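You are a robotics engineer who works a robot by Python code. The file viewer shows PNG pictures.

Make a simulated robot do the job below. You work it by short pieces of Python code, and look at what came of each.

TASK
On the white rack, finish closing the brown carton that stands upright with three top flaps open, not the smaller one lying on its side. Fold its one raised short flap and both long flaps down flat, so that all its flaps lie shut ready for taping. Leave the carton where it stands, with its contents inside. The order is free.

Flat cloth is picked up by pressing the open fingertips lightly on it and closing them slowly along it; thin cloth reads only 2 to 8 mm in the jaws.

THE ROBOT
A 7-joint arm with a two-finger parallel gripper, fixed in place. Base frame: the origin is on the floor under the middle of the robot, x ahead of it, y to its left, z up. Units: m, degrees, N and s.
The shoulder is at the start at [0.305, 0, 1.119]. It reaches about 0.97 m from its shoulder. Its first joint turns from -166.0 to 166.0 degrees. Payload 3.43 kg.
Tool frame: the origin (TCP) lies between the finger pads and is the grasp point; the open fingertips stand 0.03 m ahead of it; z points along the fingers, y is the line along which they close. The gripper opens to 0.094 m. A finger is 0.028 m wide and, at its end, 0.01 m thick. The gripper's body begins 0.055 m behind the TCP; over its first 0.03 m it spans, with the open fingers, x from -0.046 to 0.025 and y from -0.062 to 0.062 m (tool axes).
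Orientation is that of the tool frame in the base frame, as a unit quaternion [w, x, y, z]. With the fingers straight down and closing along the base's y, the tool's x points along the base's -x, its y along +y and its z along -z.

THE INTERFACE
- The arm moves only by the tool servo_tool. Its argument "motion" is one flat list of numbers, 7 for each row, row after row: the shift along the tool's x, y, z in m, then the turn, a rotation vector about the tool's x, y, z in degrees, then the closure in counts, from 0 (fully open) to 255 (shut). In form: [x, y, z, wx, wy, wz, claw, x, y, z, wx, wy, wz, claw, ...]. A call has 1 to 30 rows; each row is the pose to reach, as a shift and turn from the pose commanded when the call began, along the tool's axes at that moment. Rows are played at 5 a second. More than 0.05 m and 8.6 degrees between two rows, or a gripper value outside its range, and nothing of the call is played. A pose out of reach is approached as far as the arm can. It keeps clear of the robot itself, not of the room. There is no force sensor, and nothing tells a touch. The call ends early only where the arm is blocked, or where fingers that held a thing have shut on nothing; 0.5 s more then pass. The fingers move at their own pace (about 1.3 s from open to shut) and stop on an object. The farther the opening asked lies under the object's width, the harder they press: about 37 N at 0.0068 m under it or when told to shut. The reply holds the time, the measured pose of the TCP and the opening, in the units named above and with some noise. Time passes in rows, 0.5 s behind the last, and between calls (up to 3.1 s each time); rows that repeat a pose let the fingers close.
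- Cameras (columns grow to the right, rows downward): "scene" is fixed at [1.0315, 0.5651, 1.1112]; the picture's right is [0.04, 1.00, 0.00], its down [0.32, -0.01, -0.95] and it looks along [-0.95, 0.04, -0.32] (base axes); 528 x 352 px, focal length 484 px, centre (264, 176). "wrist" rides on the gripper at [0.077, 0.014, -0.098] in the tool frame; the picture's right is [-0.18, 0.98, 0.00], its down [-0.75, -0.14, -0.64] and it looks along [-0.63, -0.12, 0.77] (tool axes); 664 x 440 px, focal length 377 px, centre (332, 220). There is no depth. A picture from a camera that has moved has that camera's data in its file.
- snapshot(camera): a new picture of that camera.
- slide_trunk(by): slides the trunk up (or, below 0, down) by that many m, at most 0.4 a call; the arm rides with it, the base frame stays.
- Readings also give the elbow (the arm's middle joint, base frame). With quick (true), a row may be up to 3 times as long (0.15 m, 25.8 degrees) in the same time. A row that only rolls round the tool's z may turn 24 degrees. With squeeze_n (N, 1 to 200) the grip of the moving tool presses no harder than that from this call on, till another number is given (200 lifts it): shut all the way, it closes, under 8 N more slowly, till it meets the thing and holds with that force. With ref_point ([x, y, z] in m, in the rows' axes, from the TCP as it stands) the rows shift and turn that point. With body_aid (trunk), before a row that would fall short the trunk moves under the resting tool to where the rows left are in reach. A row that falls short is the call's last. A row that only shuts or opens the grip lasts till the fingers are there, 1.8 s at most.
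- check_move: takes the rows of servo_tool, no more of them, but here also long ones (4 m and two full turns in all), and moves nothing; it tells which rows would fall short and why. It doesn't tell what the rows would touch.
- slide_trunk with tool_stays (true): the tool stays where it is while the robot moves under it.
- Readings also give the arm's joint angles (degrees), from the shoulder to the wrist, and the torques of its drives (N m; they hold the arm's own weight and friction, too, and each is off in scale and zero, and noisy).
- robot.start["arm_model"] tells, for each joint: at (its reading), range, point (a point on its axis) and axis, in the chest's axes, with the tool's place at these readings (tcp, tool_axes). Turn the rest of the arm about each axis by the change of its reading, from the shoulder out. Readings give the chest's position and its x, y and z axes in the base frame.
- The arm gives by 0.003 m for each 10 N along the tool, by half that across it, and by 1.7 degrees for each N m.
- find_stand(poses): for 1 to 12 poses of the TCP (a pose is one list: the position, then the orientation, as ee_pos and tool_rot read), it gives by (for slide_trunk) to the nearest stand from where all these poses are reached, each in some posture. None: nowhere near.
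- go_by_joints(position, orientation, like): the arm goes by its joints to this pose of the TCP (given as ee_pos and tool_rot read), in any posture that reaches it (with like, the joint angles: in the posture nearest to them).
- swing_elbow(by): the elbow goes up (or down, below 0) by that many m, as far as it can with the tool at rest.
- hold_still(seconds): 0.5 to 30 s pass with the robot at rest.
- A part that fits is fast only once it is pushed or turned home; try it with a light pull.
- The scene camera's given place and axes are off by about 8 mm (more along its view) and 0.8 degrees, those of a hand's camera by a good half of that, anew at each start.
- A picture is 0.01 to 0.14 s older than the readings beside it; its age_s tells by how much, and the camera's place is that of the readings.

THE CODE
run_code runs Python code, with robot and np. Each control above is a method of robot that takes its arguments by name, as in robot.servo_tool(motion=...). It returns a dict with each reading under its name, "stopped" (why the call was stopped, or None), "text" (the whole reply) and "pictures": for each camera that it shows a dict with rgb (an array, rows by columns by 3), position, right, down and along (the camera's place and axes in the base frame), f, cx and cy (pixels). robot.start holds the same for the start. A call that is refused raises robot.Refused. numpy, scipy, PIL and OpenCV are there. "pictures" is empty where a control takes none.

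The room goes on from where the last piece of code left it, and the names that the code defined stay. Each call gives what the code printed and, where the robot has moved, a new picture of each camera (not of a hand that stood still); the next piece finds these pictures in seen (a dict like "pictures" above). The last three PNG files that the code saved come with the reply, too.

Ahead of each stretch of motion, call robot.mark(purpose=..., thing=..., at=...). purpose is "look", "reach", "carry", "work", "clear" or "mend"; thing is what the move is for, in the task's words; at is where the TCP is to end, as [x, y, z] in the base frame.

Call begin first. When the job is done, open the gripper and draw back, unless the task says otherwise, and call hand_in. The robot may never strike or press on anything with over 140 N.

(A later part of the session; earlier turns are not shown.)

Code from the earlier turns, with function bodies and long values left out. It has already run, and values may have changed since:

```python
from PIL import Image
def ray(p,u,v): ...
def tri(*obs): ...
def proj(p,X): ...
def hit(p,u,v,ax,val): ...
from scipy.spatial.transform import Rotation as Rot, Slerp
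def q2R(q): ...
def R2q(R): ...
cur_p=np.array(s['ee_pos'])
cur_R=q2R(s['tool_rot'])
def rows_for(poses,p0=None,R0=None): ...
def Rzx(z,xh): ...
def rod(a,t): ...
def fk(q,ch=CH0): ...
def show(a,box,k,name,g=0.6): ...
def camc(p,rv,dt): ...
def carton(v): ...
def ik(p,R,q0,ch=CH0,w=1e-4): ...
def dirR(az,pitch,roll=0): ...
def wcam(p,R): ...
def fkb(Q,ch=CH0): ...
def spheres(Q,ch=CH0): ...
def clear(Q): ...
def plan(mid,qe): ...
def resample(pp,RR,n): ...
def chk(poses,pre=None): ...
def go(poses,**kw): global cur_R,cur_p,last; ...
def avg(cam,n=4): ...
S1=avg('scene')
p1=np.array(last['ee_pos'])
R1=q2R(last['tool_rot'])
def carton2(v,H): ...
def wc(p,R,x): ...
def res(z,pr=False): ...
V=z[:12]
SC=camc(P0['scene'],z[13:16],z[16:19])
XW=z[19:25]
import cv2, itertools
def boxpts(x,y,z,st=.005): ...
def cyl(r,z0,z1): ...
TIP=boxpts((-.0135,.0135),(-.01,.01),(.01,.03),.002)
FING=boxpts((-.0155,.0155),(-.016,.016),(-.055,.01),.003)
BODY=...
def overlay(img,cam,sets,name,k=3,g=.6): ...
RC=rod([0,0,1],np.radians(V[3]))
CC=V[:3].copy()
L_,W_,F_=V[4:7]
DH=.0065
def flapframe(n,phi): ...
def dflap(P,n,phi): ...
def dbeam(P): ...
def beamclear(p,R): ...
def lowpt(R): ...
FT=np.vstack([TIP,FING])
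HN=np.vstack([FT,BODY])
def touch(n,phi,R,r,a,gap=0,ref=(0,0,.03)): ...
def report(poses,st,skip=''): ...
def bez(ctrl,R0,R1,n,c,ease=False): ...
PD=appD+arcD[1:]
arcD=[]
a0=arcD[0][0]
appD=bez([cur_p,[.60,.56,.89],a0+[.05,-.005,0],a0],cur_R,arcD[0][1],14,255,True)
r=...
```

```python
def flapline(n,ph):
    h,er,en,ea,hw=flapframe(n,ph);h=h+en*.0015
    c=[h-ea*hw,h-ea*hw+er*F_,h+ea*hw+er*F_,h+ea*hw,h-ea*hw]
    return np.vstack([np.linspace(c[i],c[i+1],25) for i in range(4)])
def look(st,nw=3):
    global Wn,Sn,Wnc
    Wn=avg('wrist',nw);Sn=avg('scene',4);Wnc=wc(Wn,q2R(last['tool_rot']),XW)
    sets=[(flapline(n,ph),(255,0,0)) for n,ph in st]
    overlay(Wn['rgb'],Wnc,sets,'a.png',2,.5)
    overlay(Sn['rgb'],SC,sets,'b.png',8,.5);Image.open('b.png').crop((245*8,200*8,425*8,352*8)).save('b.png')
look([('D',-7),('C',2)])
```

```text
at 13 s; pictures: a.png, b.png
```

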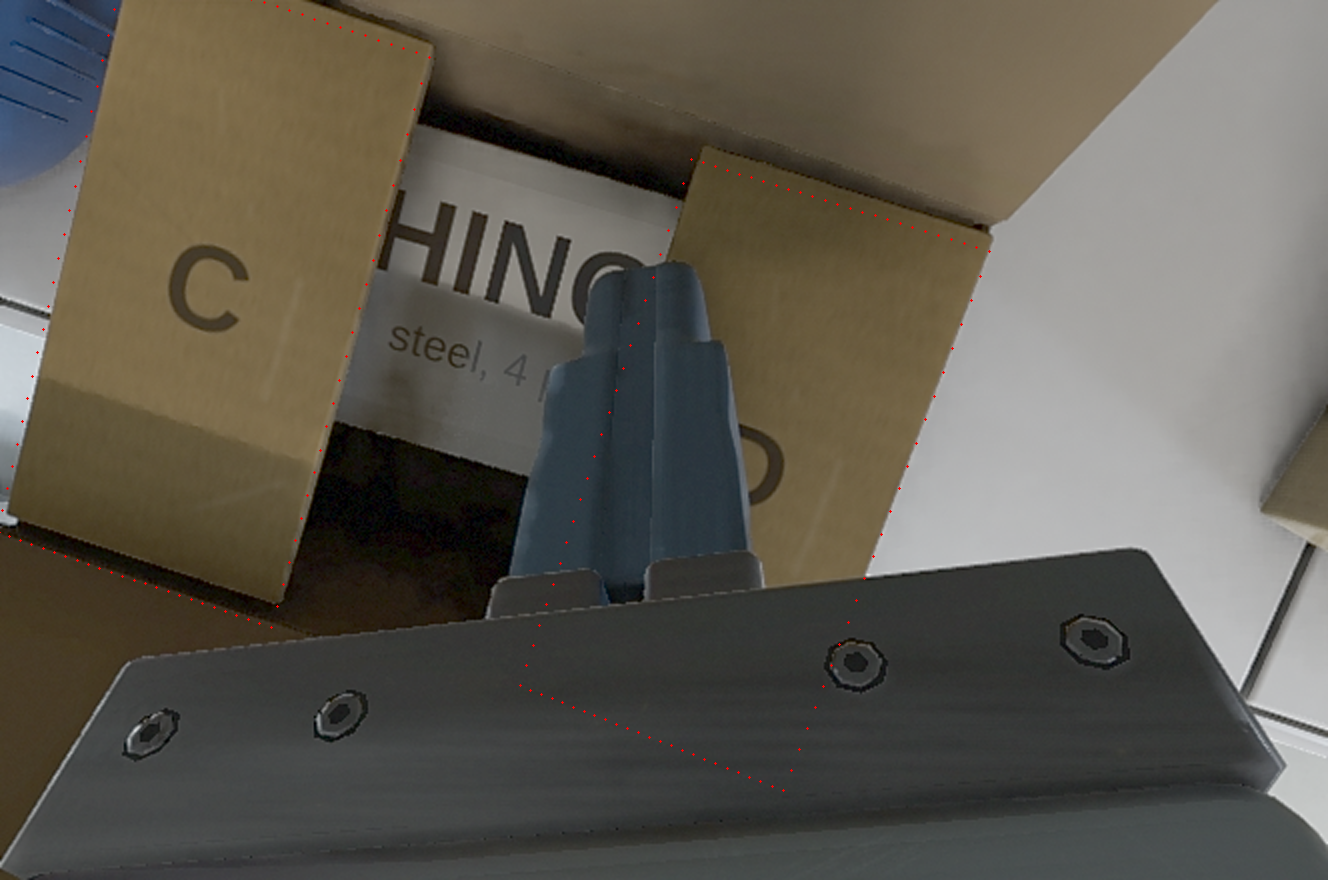

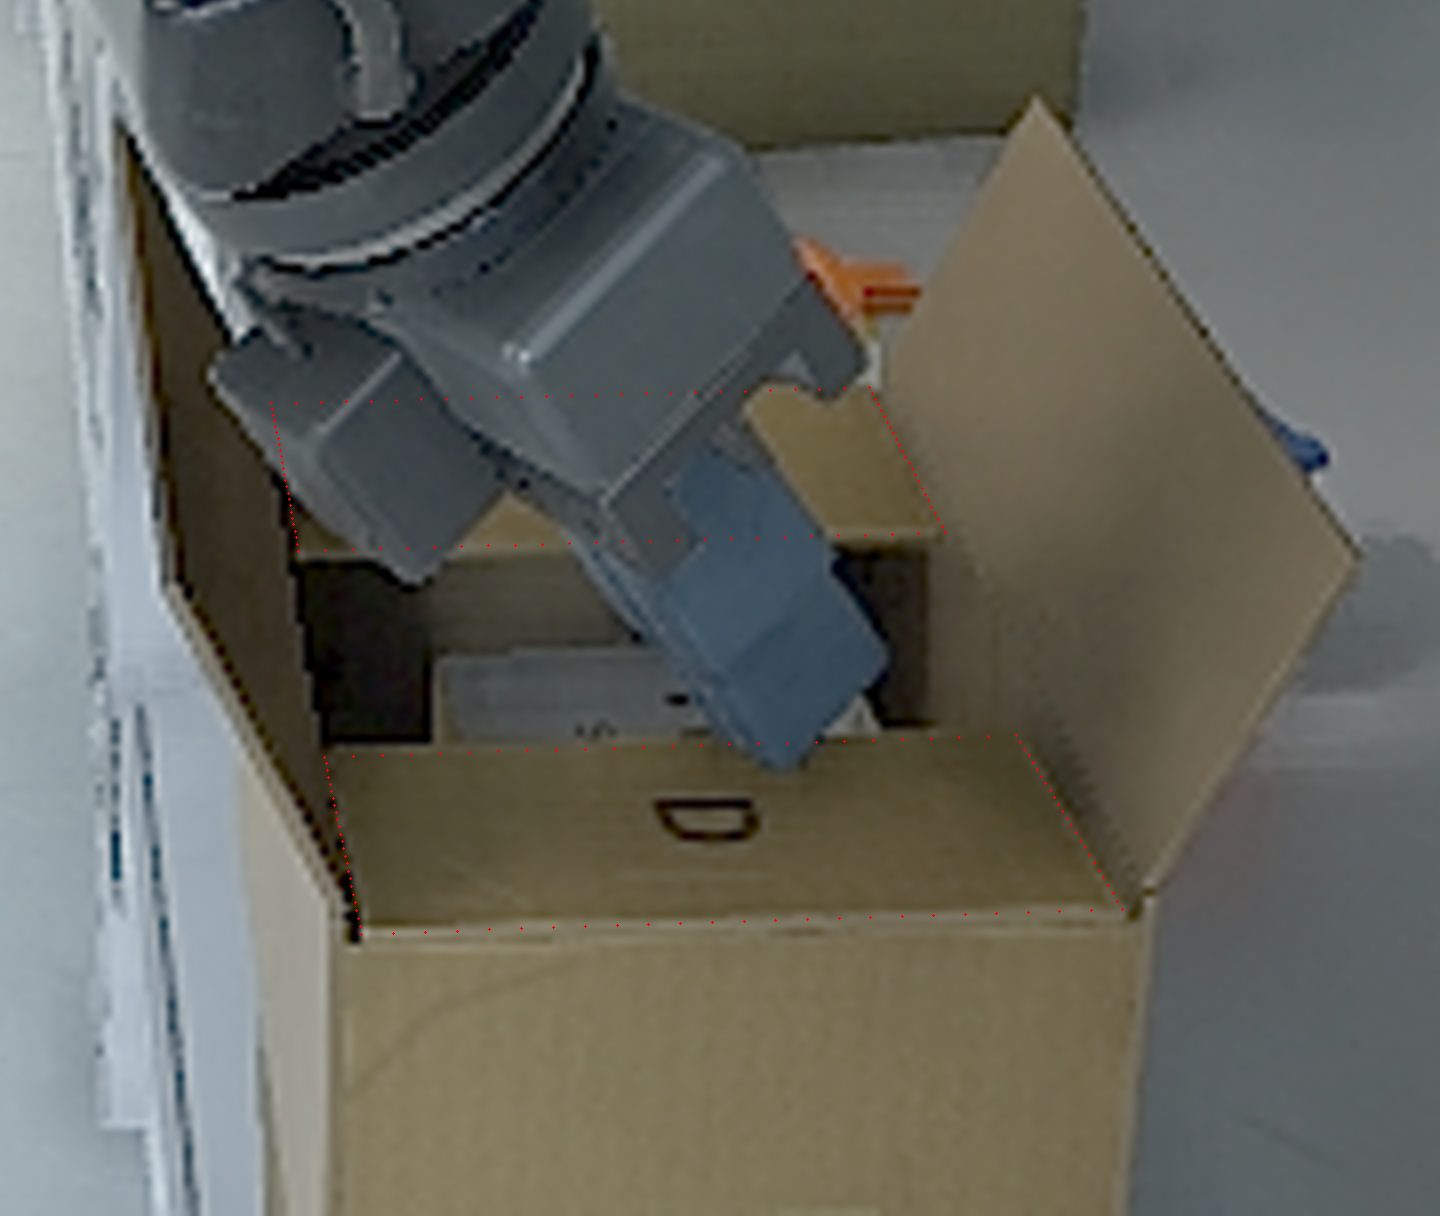

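```python
DH=.0045
from scipy.interpolate import CubicSpline
def spline(pts,Rs,n,c,ease=.5):
    pts=np.array(pts,float);rot=Rot.from_matrix(np.array(Rs))
    u=np.r_[0,np.cumsum(np.hypot(np.linalg.norm(np.diff(pts,axis=0),axis=1),.15*(rot[1:]*rot[:-1].inv()).magnitude()))];u/=u[-1]
    t=np.linspace(0,1,n+1)[1:];t=np.clip((1-ease)*t+ease*t*t*(3-2*t),0,1)
    return [(p,R,c) for p,R in zip(CubicSpline(u,pts,bc_type='natural')(t),Slerp(u,rot)(t).as_matrix())]
arcA=[]
for ph in(116,106,96,86,76,66,56,46,36,26,17,9,3,-2):
    R=dirR(88,np.interp(ph,[0,116],[42,33]),-25)
    arcA.append((touch('A',ph,R,np.interp(ph,[0,55,116],[.057,.044,.042]),0.0),R,255))
a0=arcA[0][0]
toA=spline([cur_p,[.483,.668,.84],[.47,.60,.874],[.458,.548,.858],a0+[0,-.012,0]],[cur_R,dirR(104,46,-12),dirR(95,35,-20),dirR(90,33,-24),arcA[0][1]],12,255)
report(toA+arcA,{'A':116,'B':116,'D':0})
print(chk(toA+arcA,[]))
```

```text
[0.488 0.688 0.803] tip [0.482 0.705 0.779] beam 0.043 A 0.044/0.013 B 0.030/0.084 D 0.004/0.061
[0.486 0.682 0.817] tip [0.481 0.7   0.793] beam 0.049 A 0.042/0.013 B 0.041/0.100 D 0.017/0.072
[0.484 0.674 0.832] tip [0.479 0.693 0.81 ] beam 0.044 A 0.042/0.021 B 0.056/0.119 D 0.033/0.084
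[0.482 0.662 0.847] tip [0.477 0.682 0.826] beam 0.029 A 0.041/0.035 B 0.073/0.142 D 0.049/0.099
[0.478 0.645 0.861] tip [0.475 0.667 0.841] beam 0.022 A 0.038/0.051 B 0.095/0.168 D 0.063/0.115
[0.474 0.623 0.87 ] tip [0.471 0.647 0.851] beam 0.036 A 0.031/0.066 B 0.119/0.195 D 0.073/0.131
[0.47  0.597 0.874] tip [0.467 0.622 0.857] beam 0.059 A 0.024/0.084 B 0.144/0.223 D 0.080/0.147
[0.464 0.57  0.872] tip [0.463 0.595 0.855] beam 0.087 A 0.021/0.102 B 0.168/0.247 D 0.087/0.163
[0.459 0.551 0.863] tip [0.459 0.576 0.846] beam 0.110 A 0.028/0.113 B 0.182/0.262 D 0.090/0.171
[0.456 0.546 0.847] tip [0.456 0.571 0.831] beam 0.121 A 0.024/0.109 B 0.180/0.261 D 0.083/0.166
[0.453 0.549 0.831] tip [0.454 0.574 0.814] beam 0.127 A 0.013/0.097 B 0.171/0.251 D 0.070/0.154
[0.451 0.554 0.817] tip [0.452 0.579 0.801] beam 0.132 A 0.011/0.086 B 0.162/0.241 D 0.059/0.143
[0.451 0.566 0.817] tip [0.452 0.591 0.801] beam 0.123 A 0.000/0.076 B 0.151/0.231 D 0.049/0.133
[0.451 0.573 0.823] tip [0.452 0.598 0.806] beam 0.112 A -0.001/0.072 B 0.145/0.226 D 0.048/0.131
[0.451 0.582 0.828] tip [0.452 0.607 0.811] beam 0.101 A -0.001/0.067 B 0.139/0.219 D 0.046/0.127
[0.451 0.592 0.83 ] tip [0.452 0.616 0.813] beam 0.091 A -0.001/0.061 B 0.131/0.211 D 0.044/0.121
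[0.451 0.602 0.831] tip [0.452 0.626 0.813] beam 0.083 A -0.001/0.053 B 0.122/0.201 D 0.042/0.115
[0.451 0.612 0.83 ] tip [0.452 0.636 0.811] beam 0.077 A -0.001/0.044 B 0.112/0.191 D 0.040/0.107
[0.452 0.622 0.826] tip [0.452 0.646 0.807] beam 0.073 A -0.001/0.034 B 0.101/0.180 D 0.036/0.098
[0.452 0.629 0.824] tip [0.452 0.653 0.805] beam 0.068 A -0.001/0.027 B 0.093/0.171 D 0.034/0.093
[0.452 0.636 0.822] tip [0.452 0.659 0.803] beam 0.065 A 0.001/0.022 B 0.087/0.164 D 0.032/0.088
[0.452 0.642 0.819] tip [0.452 0.665 0.799] beam 0.064 A 0.004/0.015 B 0.079/0.156 D 0.029/0.083
[0.452 0.648 0.814] tip [0.453 0.671 0.795] beam 0.065 A 0.004/0.008 B 0.072/0.148 D 0.025/0.077
[0.452 0.653 0.81 ] tip [0.453 0.675 0.79 ] beam 0.068 A 0.005/0.002 B 0.066/0.141 D 0.021/0.071
[0.452 0.656 0.806] tip [0.453 0.679 0.786] beam 0.072 A 0.004/-0.001 B 0.061/0.136 D 0.017/0.066
[0.452 0.658 0.802] tip [0.453 0.681 0.782] beam 0.076 A 0.005/-0.001 B 0.057/0.132 D 0.014/0.062
every row is in reach
at 13 s; pictures: scene, wrist
```

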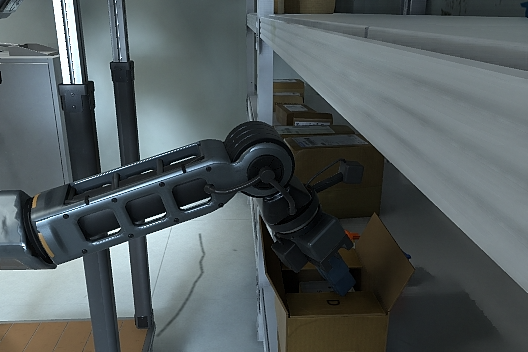

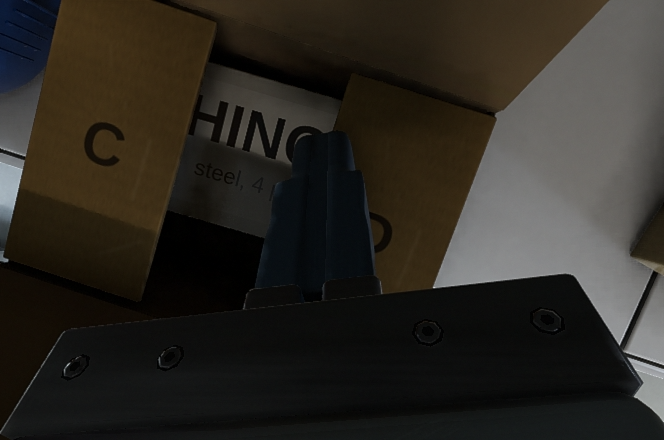

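```python
robot.mark(purpose='reach',thing='near long flap of the upright brown carton',at=toA[-1][0].tolist())
r=go(toA)
look([('D',0),('C',2),('A',116),('B',116)])
```

```text
clock: 16.1
ee_pos: [0.4519, 0.5526, 0.8146]
tool_rot: [-0.253, 0.484, 0.733, 0.406]
finger_gap: 0.0001
joint angles: [-22.7, 15.2, -53.8, 120.5, 18.3, -71.5, 152.8]
joint torques: [-0.28, 11.11, 2.83, 6.77, 0.2, 1.08, -0.19]
elbow: [0.4125, 0.0804, 0.7361]
joints allow a turn about the tool's z of: [20.0, -360.0]
trunk travel left (down, up): [-0.234, 0.256]
chest position: [0.3062, 0.0012, 1.1179]
chest axes: [[1.0, -0.0001, -0.0012], [0.0001, 1.0, -0.0008], [0.0012, 0.0008, 1.0]]
at 16 s; pictures: scene, wrist, a.png, b.png
```

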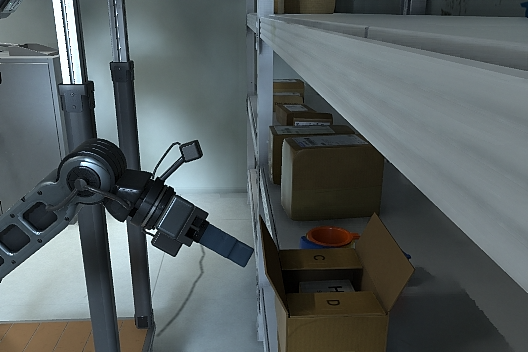

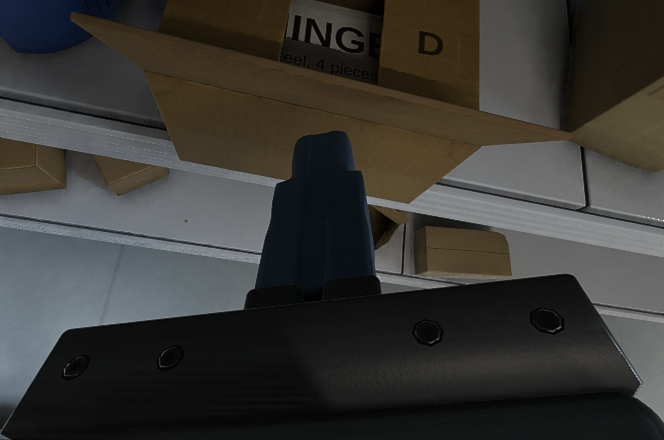

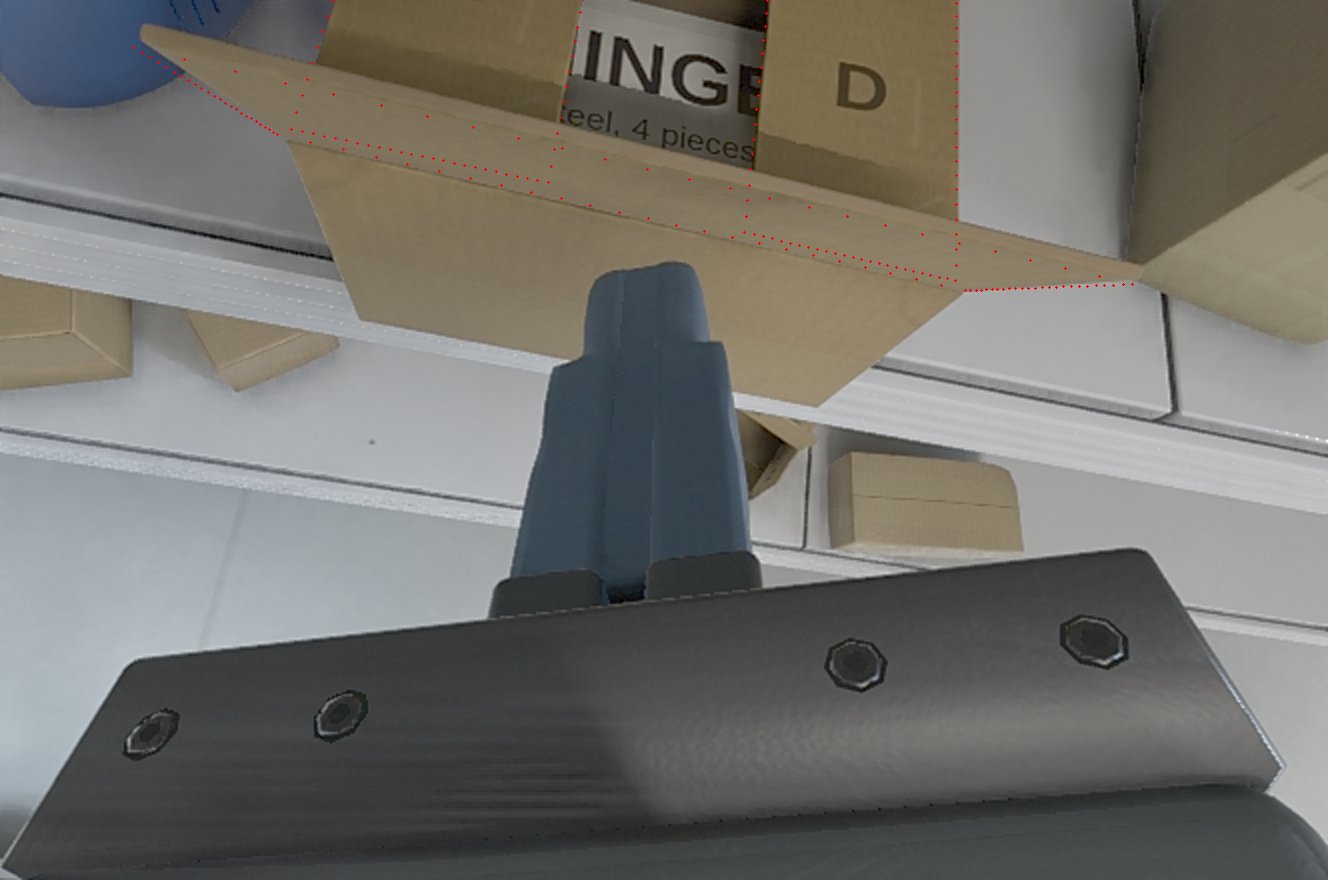

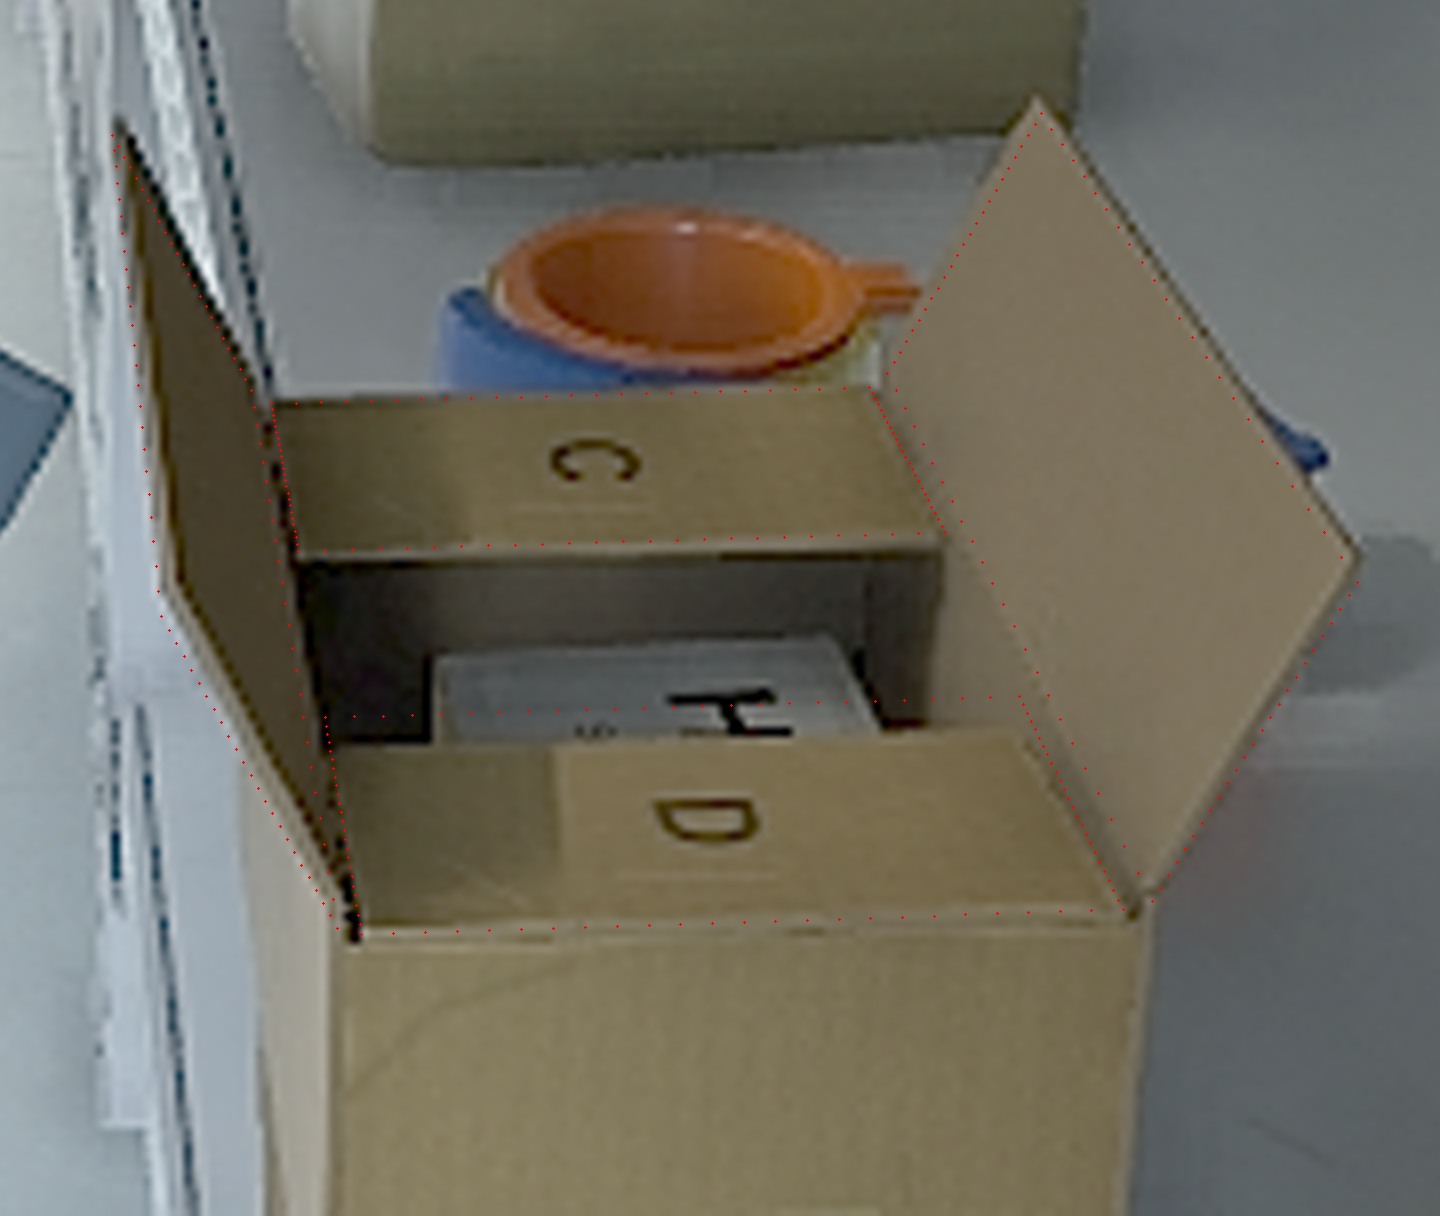

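```python
arcA=[]
for ph in(114,104,94,84,74,64,54,44,34,24,15,8,3,-0.5):
    R=dirR(88,np.interp(ph,[0,116],[42,33]),-25)
    arcA.append((touch('A',ph,R,np.interp(ph,[0,55,116],[.057,.044,.042]),0.0),R,255))
print('body gap',min(dflap(p+BODY@R.T,'A',0).min() for p,R,c in arcA),arcA[-1][0])
robot.mark(purpose='work',thing='near long flap of the upright brown carton',at=arcA[-1][0].tolist())
r=go(arcA)
look([('A',0),('B',116)])
```

```text
body gap 0.049856876476985626 [0.4518 0.658  0.803 ]
clock: 19.2
ee_pos: [0.4511, 0.6571, 0.8027]
tool_rot: [-0.215, 0.502, 0.763, 0.347]
finger_gap: 0.0001
joint angles: [-42.0, 31.5, -44.6, 99.7, 19.5, -72.8, 161.5]
joint torques: [0.93, 19.08, 4.83, 7.1, -0.01, 0.98, -0.17]
elbow: [0.4629, 0.176, 0.791]
joints allow a turn about the tool's z of: [20.0, -290.0]
trunk travel left (down, up): [-0.234, 0.256]
chest position: [0.3062, 0.0015, 1.1178]
chest axes: [[1.0, 0.0, -0.0012], [0.0, 1.0, -0.001], [0.0012, 0.001, 1.0]]
at 19 s; pictures: scene, wrist, a.png, b.png
```

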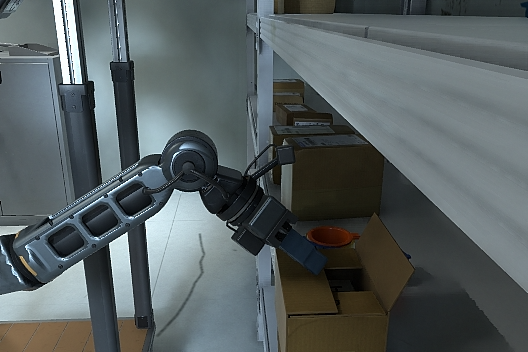

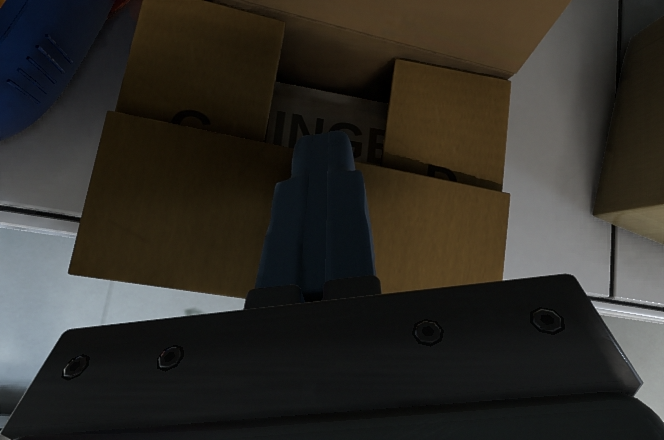

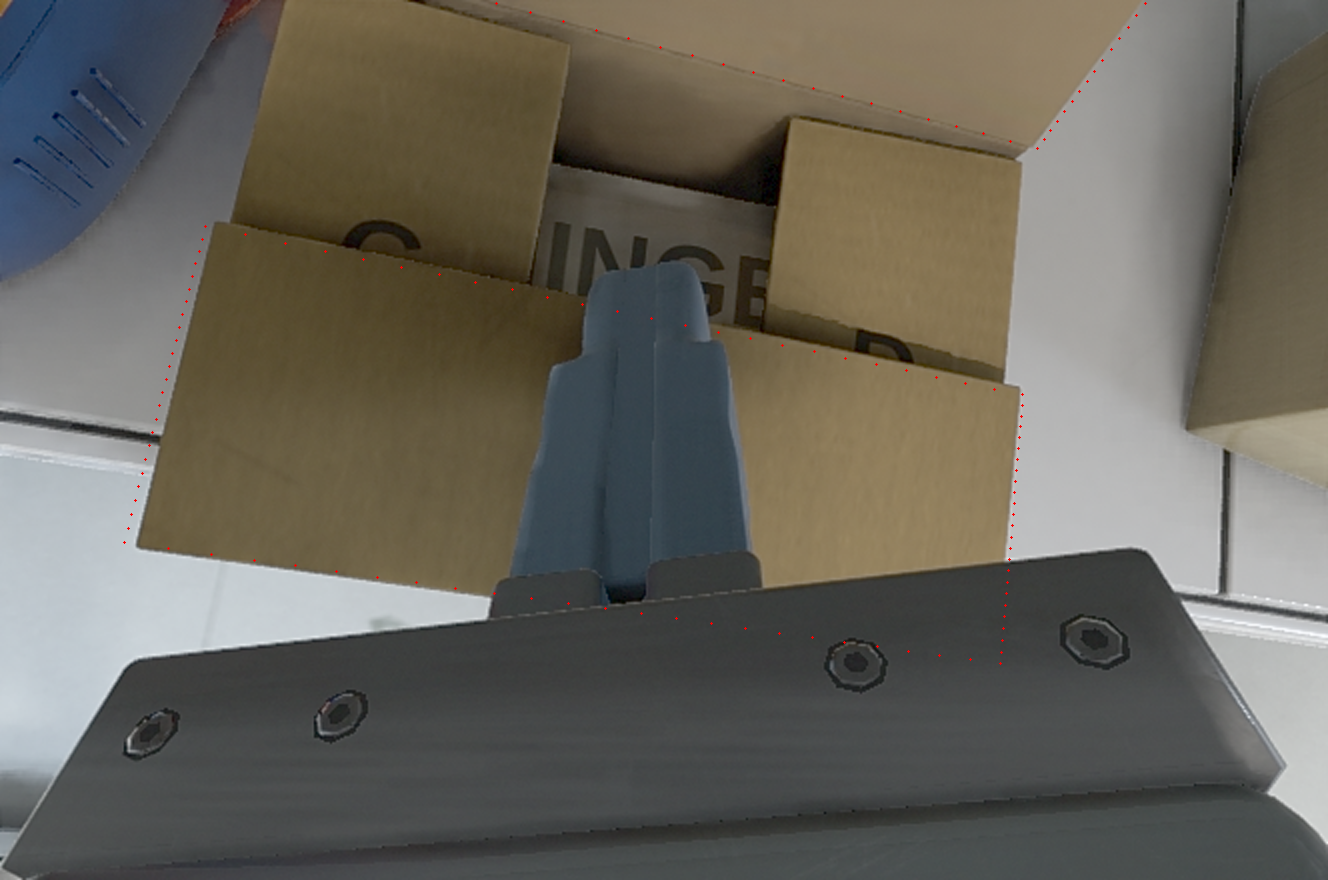

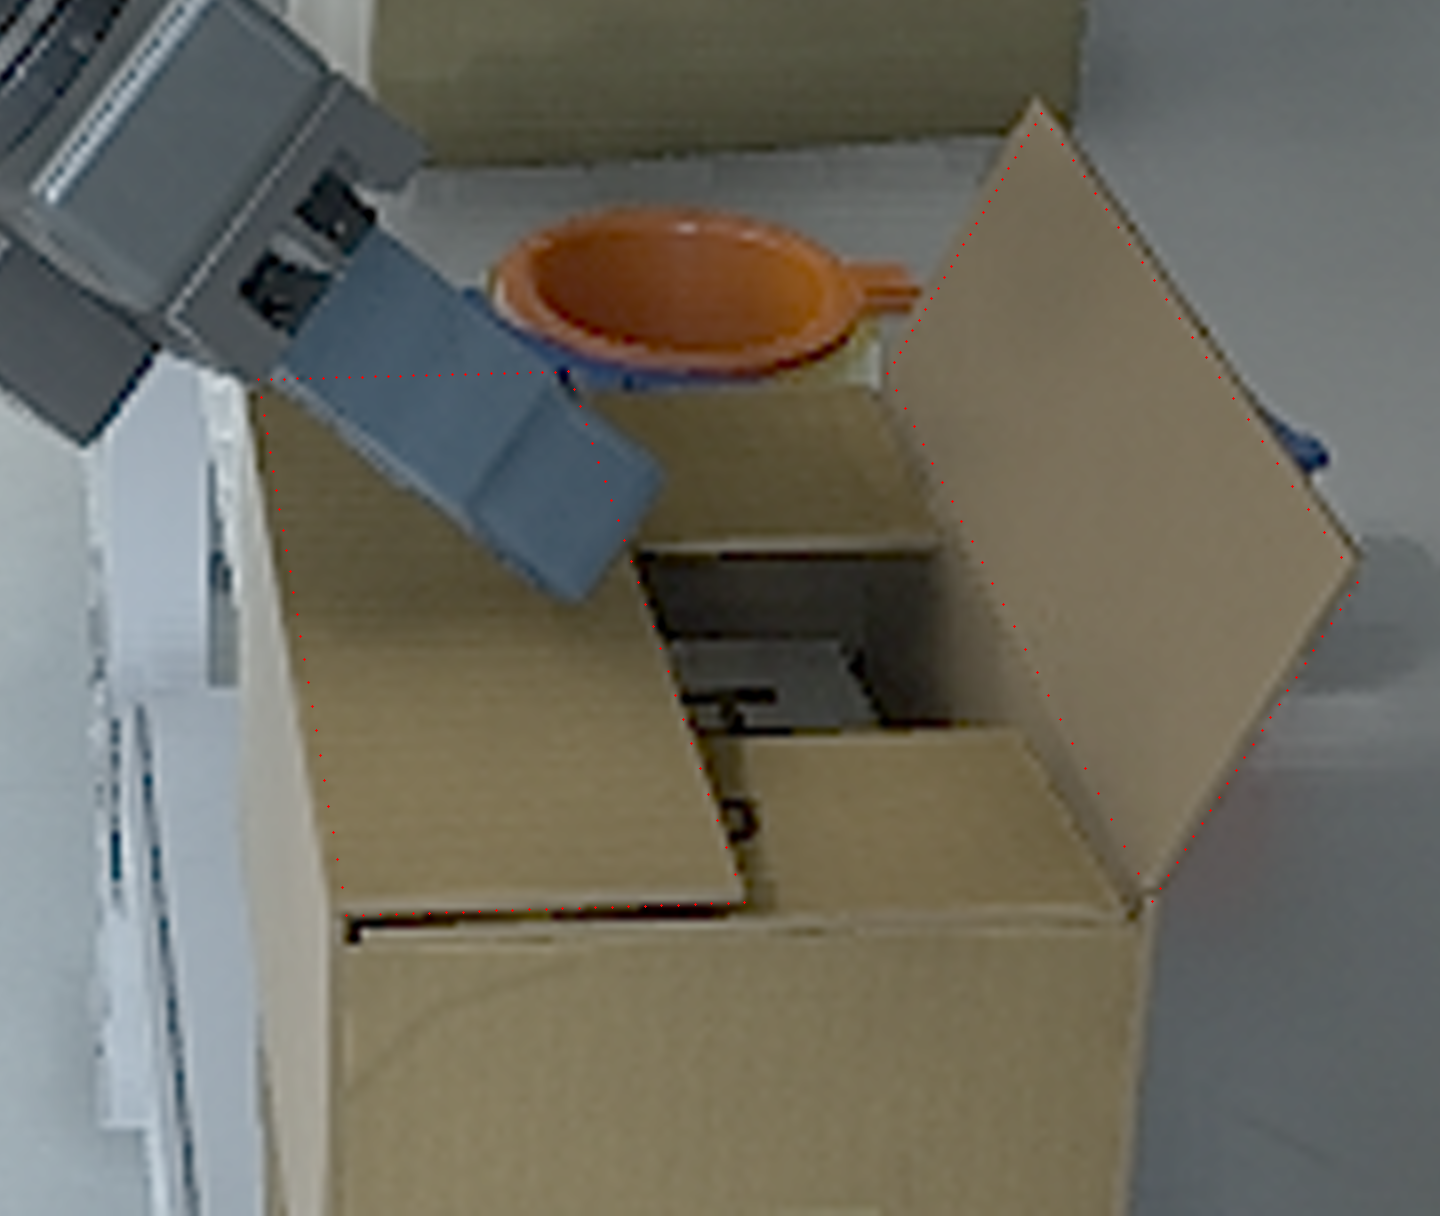

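```python
DH=.0058
def planB(az,ro,xa,pi0=45):
    arc=[]
    for ph in(118,110,102,94,86,77,68,58,48,38,28,19,11,4,-1):
        R=dirR(np.interp(ph,[0,90,118],[az+20,az,az]),np.interp(ph,[0,50,90,118],[50,pi0,pi0-2,pi0]),ro)
        arc.append((touch('B',ph,R,np.interp(ph,[0,50,90,118],[.040,.040,.040,.040]),xa),R,255))
    return arc
def joints(poses):
    q=np.array(last['joint angles']);out=[]
    for p,R,c in poses:
        q,e=ik(p,R,q,w=3e-3);out.append(q)
    return np.array(out)
def edge_on_finger(p,R,ph):
    h,er,en,ea,hw=flapframe('B',ph);e=h+er*F_+en*.0015
    E=e+np.linspace(-hw,hw,400)[:,None]*ea;Et=(E-p)@R
    from scipy.spatial import cKDTree
    d,i=cKDTree(FT).query(Et);k=d.argmin();return Et[k],d[k]
arc=planB(40,-55,0)
for (p,R,c),ph in zip(arc,(118,110,102,94,86,77,68,58,48,38,28,19,11,4,-1)):
    print(ph,(p+.03*R[:,2]).round(3),round(beamclear(p,R),3),edge_on_finger(p,R,ph))
```

```text
118 [0.453 0.827 0.773] 0.053 (array([-0.0149, -0.0061, -0.0554]), np.float64(0.0008120446821395347))
110 [0.453 0.816 0.788] 0.04 (array([-0.0152, -0.0161, -0.049 ]), np.float64(0.0003024675037199959))
102 [0.453 0.802 0.8  ] 0.03 (array([-0.0151, -0.0161, -0.0363]), np.float64(0.00040928664547329745))
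94 [0.453 0.79  0.808] 0.023 (array([-0.0154, -0.0161, -0.0273]), np.float64(0.00023379699970188237))
86 [0.453 0.778 0.813] 0.018 (array([-0.0156, -0.0132, -0.0175]), np.float64(0.0005877253417456819))
77 [0.453 0.767 0.817] 0.013 (array([-0.0154, -0.0157, -0.012 ]), np.float64(0.0004318650411502542))
68 [0.453 0.755 0.818] 0.01 (array([-0.0155, -0.0157, -0.0058]), np.float64(0.000487358344844741))
58 [0.453 0.744 0.817] 0.012 (array([-0.0157, -0.0154,  0.    ]), np.float64(0.0009329796553433384))
48 [0.453 0.734 0.815] 0.017 (array([-0.0157, -0.0166,  0.0044]), np.float64(0.0008598012234619985))
38 [0.453 0.725 0.81 ] 0.024 (array([-0.0158, -0.0158,  0.0092]), np.float64(0.0008489874007948902))
28 [0.453 0.718 0.805] 0.03 (array([-0.0163, -0.0181,  0.0131]), np.float64(0.0038472055950790687))
19 [0.453 0.712 0.799] 0.037 (array([-0.0193, -0.0134,  0.0194]), np.float64(0.006702733779514139))
11 [0.453 0.709 0.793] 0.043 (array([-0.0194, -0.013 ,  0.0225]), np.float64(0.006651728650546887))
4 [0.453 0.706 0.786] 0.048 (array([-0.0191, -0.0127,  0.0246]), np.float64(0.006273627743376835))
-1 [0.453 0.705 0.782] 0.052 (array([-0.0184, -0.0131,  0.0257]), np.float64(0.005800364025142135))
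at 19 s; pictures: none, as the robot has not moved
```

```python
PH=(119,112,105,98,90,82,73,64,55,46,37,28,19,11,4,-1)
def edgepose(ph,R,zc,xa):
    h,er,en,ea,hw=flapframe('B',ph);ea=ea*np.sign(ea[0]);e=h+er*F_+en*.0015+ea*xa
    n=np.cross(R[:,2],ea);n/=np.linalg.norm(n);n*=np.sign(n[1])
    p=e-R[:,2]*zc+n*.04;P=FT@R.T
    for i in range(80):
        d=dflap(p+P,'B',ph).min()
        if d<6e-4:break
        p=p-n*d*.7
    return p
def planB(az,ro,xa,pi0=44):
    arc=[]
    for ph in PH:
        R=dirR(np.interp(ph,[0,90,119],[az+15,az+3,az]),np.interp(ph,[0,50,85,119],[48,pi0-1,pi0-3,pi0]),ro)
        if ph>=64:
            p=edgepose(ph,R,np.interp(ph,[64,90,119],[.001,-.003,-.012]),xa)
            h,er,en,ea,hw=flapframe('B',ph);t=p+.03*R[:,2]-h;r0=t@er;x0=t[0]
        else: p=touch('B',ph,R,np.interp(ph,[0,64],[.042,r0]),x0)
        arc.append((p,R,255))
    return arc
def entryB(arc,az,ro):
    p0,R0,_=arc[0];Rm=dirR(az+6,31,ro+6);t0=p0+.03*R0[:,2];Rl=dirR(az+28,35,(ro-25)/2)
    pts=[cur_p,np.array([t0[0]*.5+.225,.712,.838])-.03*Rl[:,2],np.array([t0[0]-.008,.775,.859])-.03*Rm[:,2],p0+[0,.008,.003]]
    return spline(pts,[cur_R,Rl,Rm,R0],16,255)
for az,ro,xa in((40,-75,-.03),(40,-85,-.03),(35,-85,-.03),(45,-70,-.03)):
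    arc=planB(az,ro,xa);en_=entryB(arc,az,ro);J=joints(en_+arc)
    print(az,ro,xa,'beam %.3f'%min(beamclear(p,R) for p,R,c in en_+arc),'B %.3f'%min(dflap(p+HN@R.T,'B',117).min() for p,R,c in en_[:-2]),J[15].round(),J[:,6].max().round(),fk(J[15])[2][3],chk(en_[1::2]+arc,[])[:160])
```

```text
40 -75 -0.03 beam 0.009 B 0.008 [-74.  61. -42.  48.  -5. -78. 170.] 172.0 [0.3814 0.3605 0.9489] every row is in reach
40 -85 -0.03 beam 0.009 B 0.008 [-72.  63. -48.  48.  -1. -78. 162.] 165.0 [0.3894 0.362  0.9559] every row is in reach
35 -85 -0.03 beam 0.007 B 0.007 [-75.  64. -47.  43.  -2. -79. 167.] 169.0 [0.3746 0.3697 0.9665] every row is in reach
45 -70 -0.03 beam 0.009 B 0.008 [-72.  59. -42.  52.  -4. -77. 170.] 172.0 [0.3915 0.3524 0.9372] every row is in reach
at 19 s; pictures: scene, wrist
```

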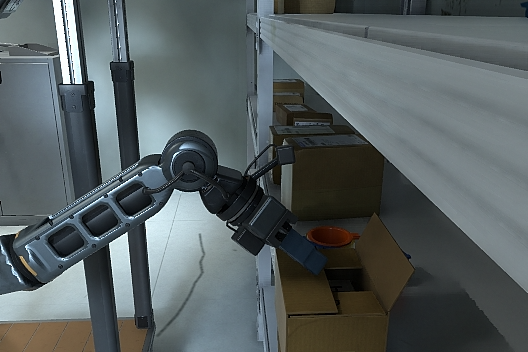

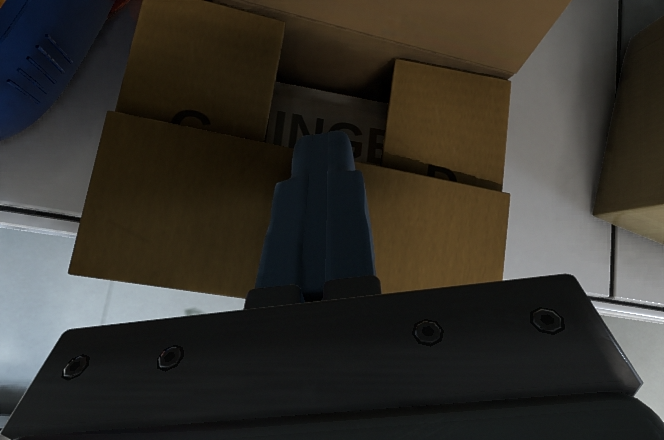

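```python
ZW=.964
def planB(az,ro,xa):
    arc=[]
    for ph in PH:
        pi=40
        for it in range(5):
            R=dirR(np.interp(ph,[0,90,119],[az+15,az+2,az]),pi,ro)
            if ph>=64:
                p=edgepose(ph,R,np.interp(ph,[64,90,119],[.001,-.003,-.012]),xa)
                h,er,en,ea,hw=flapframe('B',ph);t=p+.03*R[:,2]-h;r0=t@er;x0=t[0]
            else: p=touch('B',ph,R,np.interp(ph,[0,64],[.042,r0]),x0)
            pi=min(46,np.degrees(np.arcsin((ZW-(p+.03*R[:,2])[2])/.235)))
        arc.append((p,R,255))
    return arc
def entryB(arc,az,ro,n=18):
    p0,R0,_=arc[0];t0=p0+.03*R0[:,2];ts=cur_p+.03*cur_R[:,2]
    T=np.array([ts,[.445,.708,.832],[t0[0]-.004,.768,.859],[t0[0],t0[1]+.006,.842],t0+[0,.010,.002]])
    u=np.r_[0,np.cumsum(np.linalg.norm(np.diff(T,axis=0),axis=1))];u/=u[-1];cs=CubicSpline(u,T,bc_type='natural');out=[]
    for t in np.linspace(0,1,n+1)[1:]:
        t=.6*t+.4*t*t*(3-2*t);tp=cs(t);w=min(1,t/.85);w=w*w*(3-2*w)*.5+w*.5
        zw=np.interp(t,[0,.3],[(cur_p-.205*cur_R[:,2])[2],ZW])
        R=dirR(88+(az-88)*w,np.degrees(np.arcsin((zw-tp[2])/.235)),-25+(ro+25)*w);out.append((tp-.03*R[:,2],R,255))
    return out
arcB=planB(38,-85,-.03);enB=entryB(arcB,38,-85)
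report(enB+arcB,{'A':1,'B':117})
J=joints(enB+arcB);print(J[::3].round());print(np.array([fk(j)[2][3] for j in J[::3]]))
for (p,R,c),ph in zip(arcB,PH):print(ph,round(np.degrees(np.arctan2(-R[2,2],R[1,2]))),edge_on_finger(p,R,ph),dflap(p+BODY@R.T,'B',ph).min().round(3))
print(chk(enB[1::2]+arcB,[]))
```

```text
[0.45  0.661 0.81 ] tip [0.451 0.683 0.79 ] beam 0.069 A 0.004/0.050 B 0.058/0.136
[0.448 0.664 0.817] tip [0.45  0.687 0.799] beam 0.062 A 0.012/0.052 B 0.059/0.138
[0.445 0.668 0.826] tip [0.449 0.692 0.808] beam 0.055 A 0.021/0.055 B 0.060/0.141
[0.443 0.673 0.835] tip [0.447 0.697 0.818] beam 0.049 A 0.031/0.058 B 0.059/0.138
[0.44  0.68  0.844] tip [0.446 0.704 0.827] beam 0.043 A 0.042/0.061 B 0.057/0.133
[0.437 0.689 0.853] tip [0.444 0.713 0.837] beam 0.039 A 0.053/0.066 B 0.053/0.126
[0.434 0.699 0.86 ] tip [0.444 0.723 0.845] beam 0.039 A 0.063/0.068 B 0.046/0.115
[0.431 0.712 0.866] tip [0.443 0.735 0.851] beam 0.041 A 0.072/0.071 B 0.038/0.101
[0.429 0.726 0.87 ] tip [0.443 0.749 0.856] beam 0.045 A 0.082/0.072 B 0.032/0.086
[0.428 0.742 0.872] tip [0.444 0.763 0.859] beam 0.038 A 0.092/0.073 B 0.026/0.069
[0.427 0.759 0.873] tip [0.445 0.779 0.859] beam 0.029 A 0.102/0.076 B 0.022/0.053
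[0.427 0.775 0.871] tip [0.446 0.794 0.857] beam 0.028 A 0.110/0.080 B 0.023/0.039
[0.427 0.789 0.867] tip [0.447 0.807 0.853] beam 0.028 A 0.117/0.085 B 0.023/0.030
[0.428 0.8   0.861] tip [0.448 0.816 0.846] beam 0.028 A 0.121/0.089 B 0.023/0.022
[0.428 0.806 0.854] tip [0.448 0.821 0.838] beam 0.028 A 0.121/0.089 B 0.021/0.017
[0.429 0.808 0.845] tip [0.448 0.823 0.828] beam 0.028 A 0.119/0.087 B 0.018/0.012
[0.43  0.809 0.837] tip [0.448 0.824 0.818] beam 0.028 A 0.116/0.085 B 0.013/0.007
[0.43 0.81 0.83] tip [0.448 0.823 0.81 ] beam 0.028 A 0.113/0.082 B 0.010/0.003
[0.43  0.8   0.828] tip [0.448 0.813 0.808] beam 0.028 A 0.104/0.074 B 0.001/0.006
[0.429 0.792 0.833] tip [0.447 0.806 0.814] beam 0.028 A 0.100/0.071 B -0.001/0.012
[0.428 0.783 0.838] tip [0.446 0.798 0.82 ] beam 0.028 A 0.096/0.068 B -0.001/0.019
[0.427 0.775 0.842] tip [0.445 0.79  0.824] beam 0.028 A 0.091/0.065 B -0.001/0.027
[0.425 0.765 0.844] tip [0.444 0.78  0.827] beam 0.028 A 0.085/0.063 B -0.001/0.036
[0.424 0.755 0.845] tip [0.443 0.772 0.828] beam 0.028 A 0.079/0.062 B -0.001/0.045
[0.423 0.745 0.844] tip [0.441 0.762 0.826] beam 0.028 A 0.071/0.061 B -0.000/0.055
[0.422 0.736 0.842] tip [0.44  0.753 0.824] beam 0.029 A 0.063/0.060 B 0.007/0.064
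[0.423 0.724 0.84 ] tip [0.44  0.741 0.822] beam 0.033 A 0.055/0.059 B 0.017/0.075
[0.424 0.712 0.835] tip [0.44  0.729 0.816] beam 0.038 A 0.045/0.056 B 0.025/0.085
[0.424 0.704 0.83 ] tip [0.44 0.72 0.81] beam 0.041 A 0.036/0.054 B 0.030/0.091
[0.425 0.698 0.825] tip [0.44  0.714 0.805] beam 0.044 A 0.028/0.052 B 0.033/0.094
[0.426 0.693 0.819] tip [0.44  0.709 0.798] beam 0.045 A 0.020/0.049 B 0.034/0.094
[0.426 0.689 0.812] tip [0.439 0.706 0.791] beam 0.051 A 0.012/0.044 B 0.034/0.093
[0.427 0.687 0.806] tip [0.439 0.704 0.784] beam 0.058 A 0.007/0.037 B 0.032/0.091
[0.427 0.686 0.801] tip [0.439 0.703 0.779] beam 0.063 A 0.003/0.033 B 0.031/0.089
[[-42.  32. -45. 100.  18. -72. 162.]
 [-45.  33. -46. 101.   9. -71. 164.]
 [-50.  37. -49.  98.  -5. -73. 168.]
 [-58.  46. -52.  85. -17. -78. 170.]
 [-67.  56. -51.  64. -17. -81. 169.]
 [-73.  61. -48.  51. -11. -79. 167.]
 [-72.  60. -46.  51.  -6. -80. 164.]
 [-68.  55. -49.  64. -11. -84. 164.]
 [-63.  51. -51.  75. -12. -87. 160.]
 [-58.  46. -52.  85.  -9. -89. 155.]
 [-55.  44. -51.  88.  -3. -90. 150.]
 [-53.  42. -52.  89.  -2. -88. 147.]]
[[0.4597 0.1803 0.7907]
 [0.4567 0.1906 0.7951]
 [0.4535 0.222  0.814 ]
 [0.442  0.2769 0.8563]
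 [0.4095 0.3337 0.9132]
 [0.3846 0.3574 0.9439]
 [0.3873 0.3552 0.9408]
 [0.4082 0.3319 0.9097]
 [0.4261 0.3064 0.8823]
 [0.441  0.2781 0.857 ]
 [0.449  0.2626 0.8456]
 [0.451  0.2498 0.8349]]
119 55 (array([-0.0157, -0.0158, -0.0121]), np.float64(0.0004758223697278193)) 0.007
112 53 (array([-0.0155, -0.0156, -0.0094]), np.float64(0.0009051267328172046)) 0.009
105 51 (array([-0.0158, -0.0151, -0.0064]), np.float64(0.0012865562778421073)) 0.011
98 49 (array([-0.015 , -0.0161, -0.0047]), np.float64(0.0008730228621317558)) 0.013
90 48 (array([-0.015 , -0.0162, -0.002 ]), np.float64(0.0006513328090623618)) 0.015
82 47 (array([-0.0158, -0.0157,  0.0003]), np.float64(0.000601053488483441)) 0.017
73 47 (array([-0.0152, -0.016 ,  0.0014]), np.float64(0.0007342742025352531)) 0.019
64 47 (array([-0.0159, -0.0162,  0.0032]), np.float64(0.0007469844431301205)) 0.022
55 47 (array([-0.016 , -0.0154,  0.0089]), np.float64(0.001289049035072789)) 0.027
46 48 (array([-0.0094, -0.0159,  0.01  ]), np.float64(0.00012120107225610139)) 0.033
37 49 (array([-0.0065, -0.0179,  0.0114]), np.float64(0.0023908637220598867)) 0.037
28 51 (array([-0.0156, -0.0127,  0.0207]), np.float64(0.003472097282079996)) 0.042
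19 53 (array([-0.0156, -0.0133,  0.0234]), np.float64(0.0038618805335541313)) 0.047
11 53 (array([-0.0157, -0.0131,  0.0253]), np.float64(0.003832865251830949)) 0.05
4 53 (array([-0.0153, -0.0132,  0.0263]), np.float64(0.003770523976876526)) 0.052
-1 52 (array([-0.0155, -0.0129,  0.0271]), np.float64(0.003615953304008969)) 0.053
every row is in reach
at 19 s; pictures: scene, wrist
```

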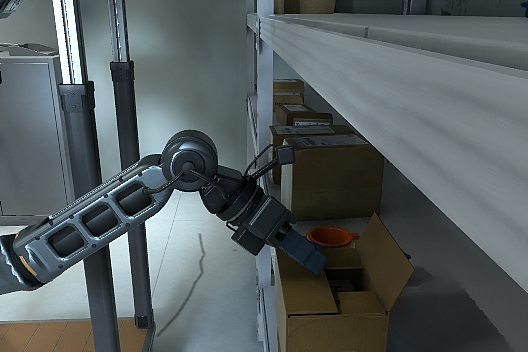

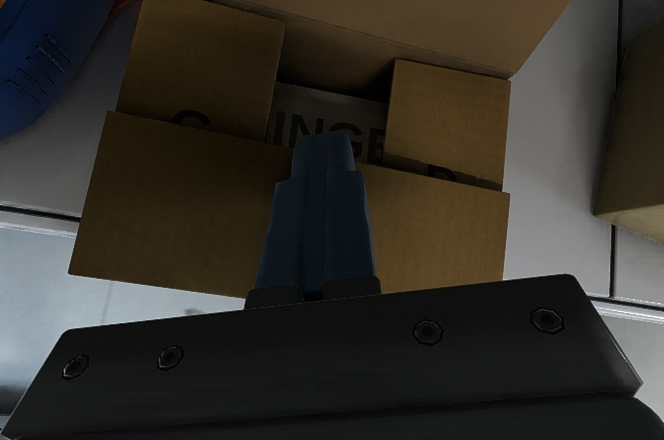

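```python
def entryB(arc,az,ro,n=18):
    p0,R0,_=arc[0];t0=p0+.03*R0[:,2];ts=cur_p+.03*cur_R[:,2]
    T=np.array([ts,[.437,.708,.832],[t0[0]-.002,.768,.858],[t0[0],t0[1]+.003,.842],t0+[0,.007,.002]])
    u=np.r_[0,np.cumsum(np.linalg.norm(np.diff(T,axis=0),axis=1))];u/=u[-1];cs=CubicSpline(u,T,bc_type='natural');out=[]
    sm=lambda w:(lambda w:w*w*(3-2*w)*.5+w*.5)(min(1,w))
    for t in np.linspace(0,1,n+1)[1:]:
        t=.6*t+.4*t*t*(3-2*t);tp=cs(t)
        zw=np.interp(t,[0,.3],[(cur_p-.205*cur_R[:,2])[2],ZW])
        R=dirR(88+(az-88)*sm(t/.88),np.degrees(np.arcsin((zw-tp[2])/.235)),-25+(ro+25)*sm(t/.75));out.append((tp-.03*R[:,2],R,255))
    return out
arcB=planB(38,-90,-.05);enB=entryB(arcB,38,-90,20)
report(enB[9:],{'A':1,'B':117})
print('beam',min(beamclear(p,R) for p,R,c in enB+arcB),'body',min(dflap(p+BODY@R.T,'B',ph).min() for (p,R,c),ph in zip(arcB,PH)),joints(enB+arcB)[:,6].max())
t1=chk(enB,[]);t2=chk(enB[1::2]+arcB,[]);print(t1,t2)
if t1.startswith('every') and t2.startswith('every'):
    robot.mark(purpose='reach',thing='far long flap of the upright brown carton',at=enB[-1][0].tolist())
    r=go(enB);look([('A',0),('B',117)])
```

```text
[0.414 0.723 0.868] tip [0.428 0.746 0.854] beam 0.053 A 0.080/0.072 B 0.031/0.093
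[0.411 0.737 0.871] tip [0.426 0.759 0.857] beam 0.042 A 0.089/0.074 B 0.026/0.080
[0.409 0.752 0.872] tip [0.426 0.773 0.858] beam 0.032 A 0.098/0.076 B 0.024/0.066
[0.408 0.767 0.871] tip [0.426 0.787 0.857] beam 0.028 A 0.106/0.078 B 0.022/0.054
[0.408 0.781 0.868] tip [0.427 0.799 0.854] beam 0.028 A 0.113/0.081 B 0.024/0.043
[0.408 0.792 0.864] tip [0.427 0.809 0.85 ] beam 0.028 A 0.117/0.085 B 0.022/0.035
[0.408 0.8   0.858] tip [0.428 0.816 0.843] beam 0.028 A 0.119/0.086 B 0.021/0.029
[0.408 0.804 0.851] tip [0.428 0.819 0.835] beam 0.028 A 0.119/0.086 B 0.018/0.024
[0.409 0.806 0.844] tip [0.428 0.821 0.826] beam 0.028 A 0.116/0.084 B 0.015/0.021
[0.41  0.806 0.836] tip [0.428 0.821 0.817] beam 0.028 A 0.113/0.081 B 0.011/0.018
[0.41  0.807 0.83 ] tip [0.428 0.821 0.81 ] beam 0.028 A 0.110/0.079 B 0.007/0.015
beam 0.027962424794214562 body 0.018922285304772694 163.98487321146624
every row is in reach every row is in reach
clock: 25.5
ee_pos: [0.4095, 0.807, 0.8305]
tool_rot: [0.181, 0.4, 0.818, 0.373]
finger_gap: 0.0001
joint angles: [-95.8, 55.7, 11.2, 48.2, -46.7, -70.8, 141.6]
joint torques: [-0.36, 26.02, -0.21, 7.47, -0.32, 0.39, -0.18]
elbow: [0.2759, 0.3535, 0.9202]
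joints allow a turn about the tool's z of: [30.0, -60.0]
trunk travel left (down, up): [-0.234, 0.256]
chest position: [0.3064, 0.0007, 1.1177]
chest axes: [[1.0, 0.0, -0.001], [0.0, 1.0, -0.0015], [0.001, 0.0015, 1.0]]
at 25 s; pictures: scene, wrist, a.png, b.png
```

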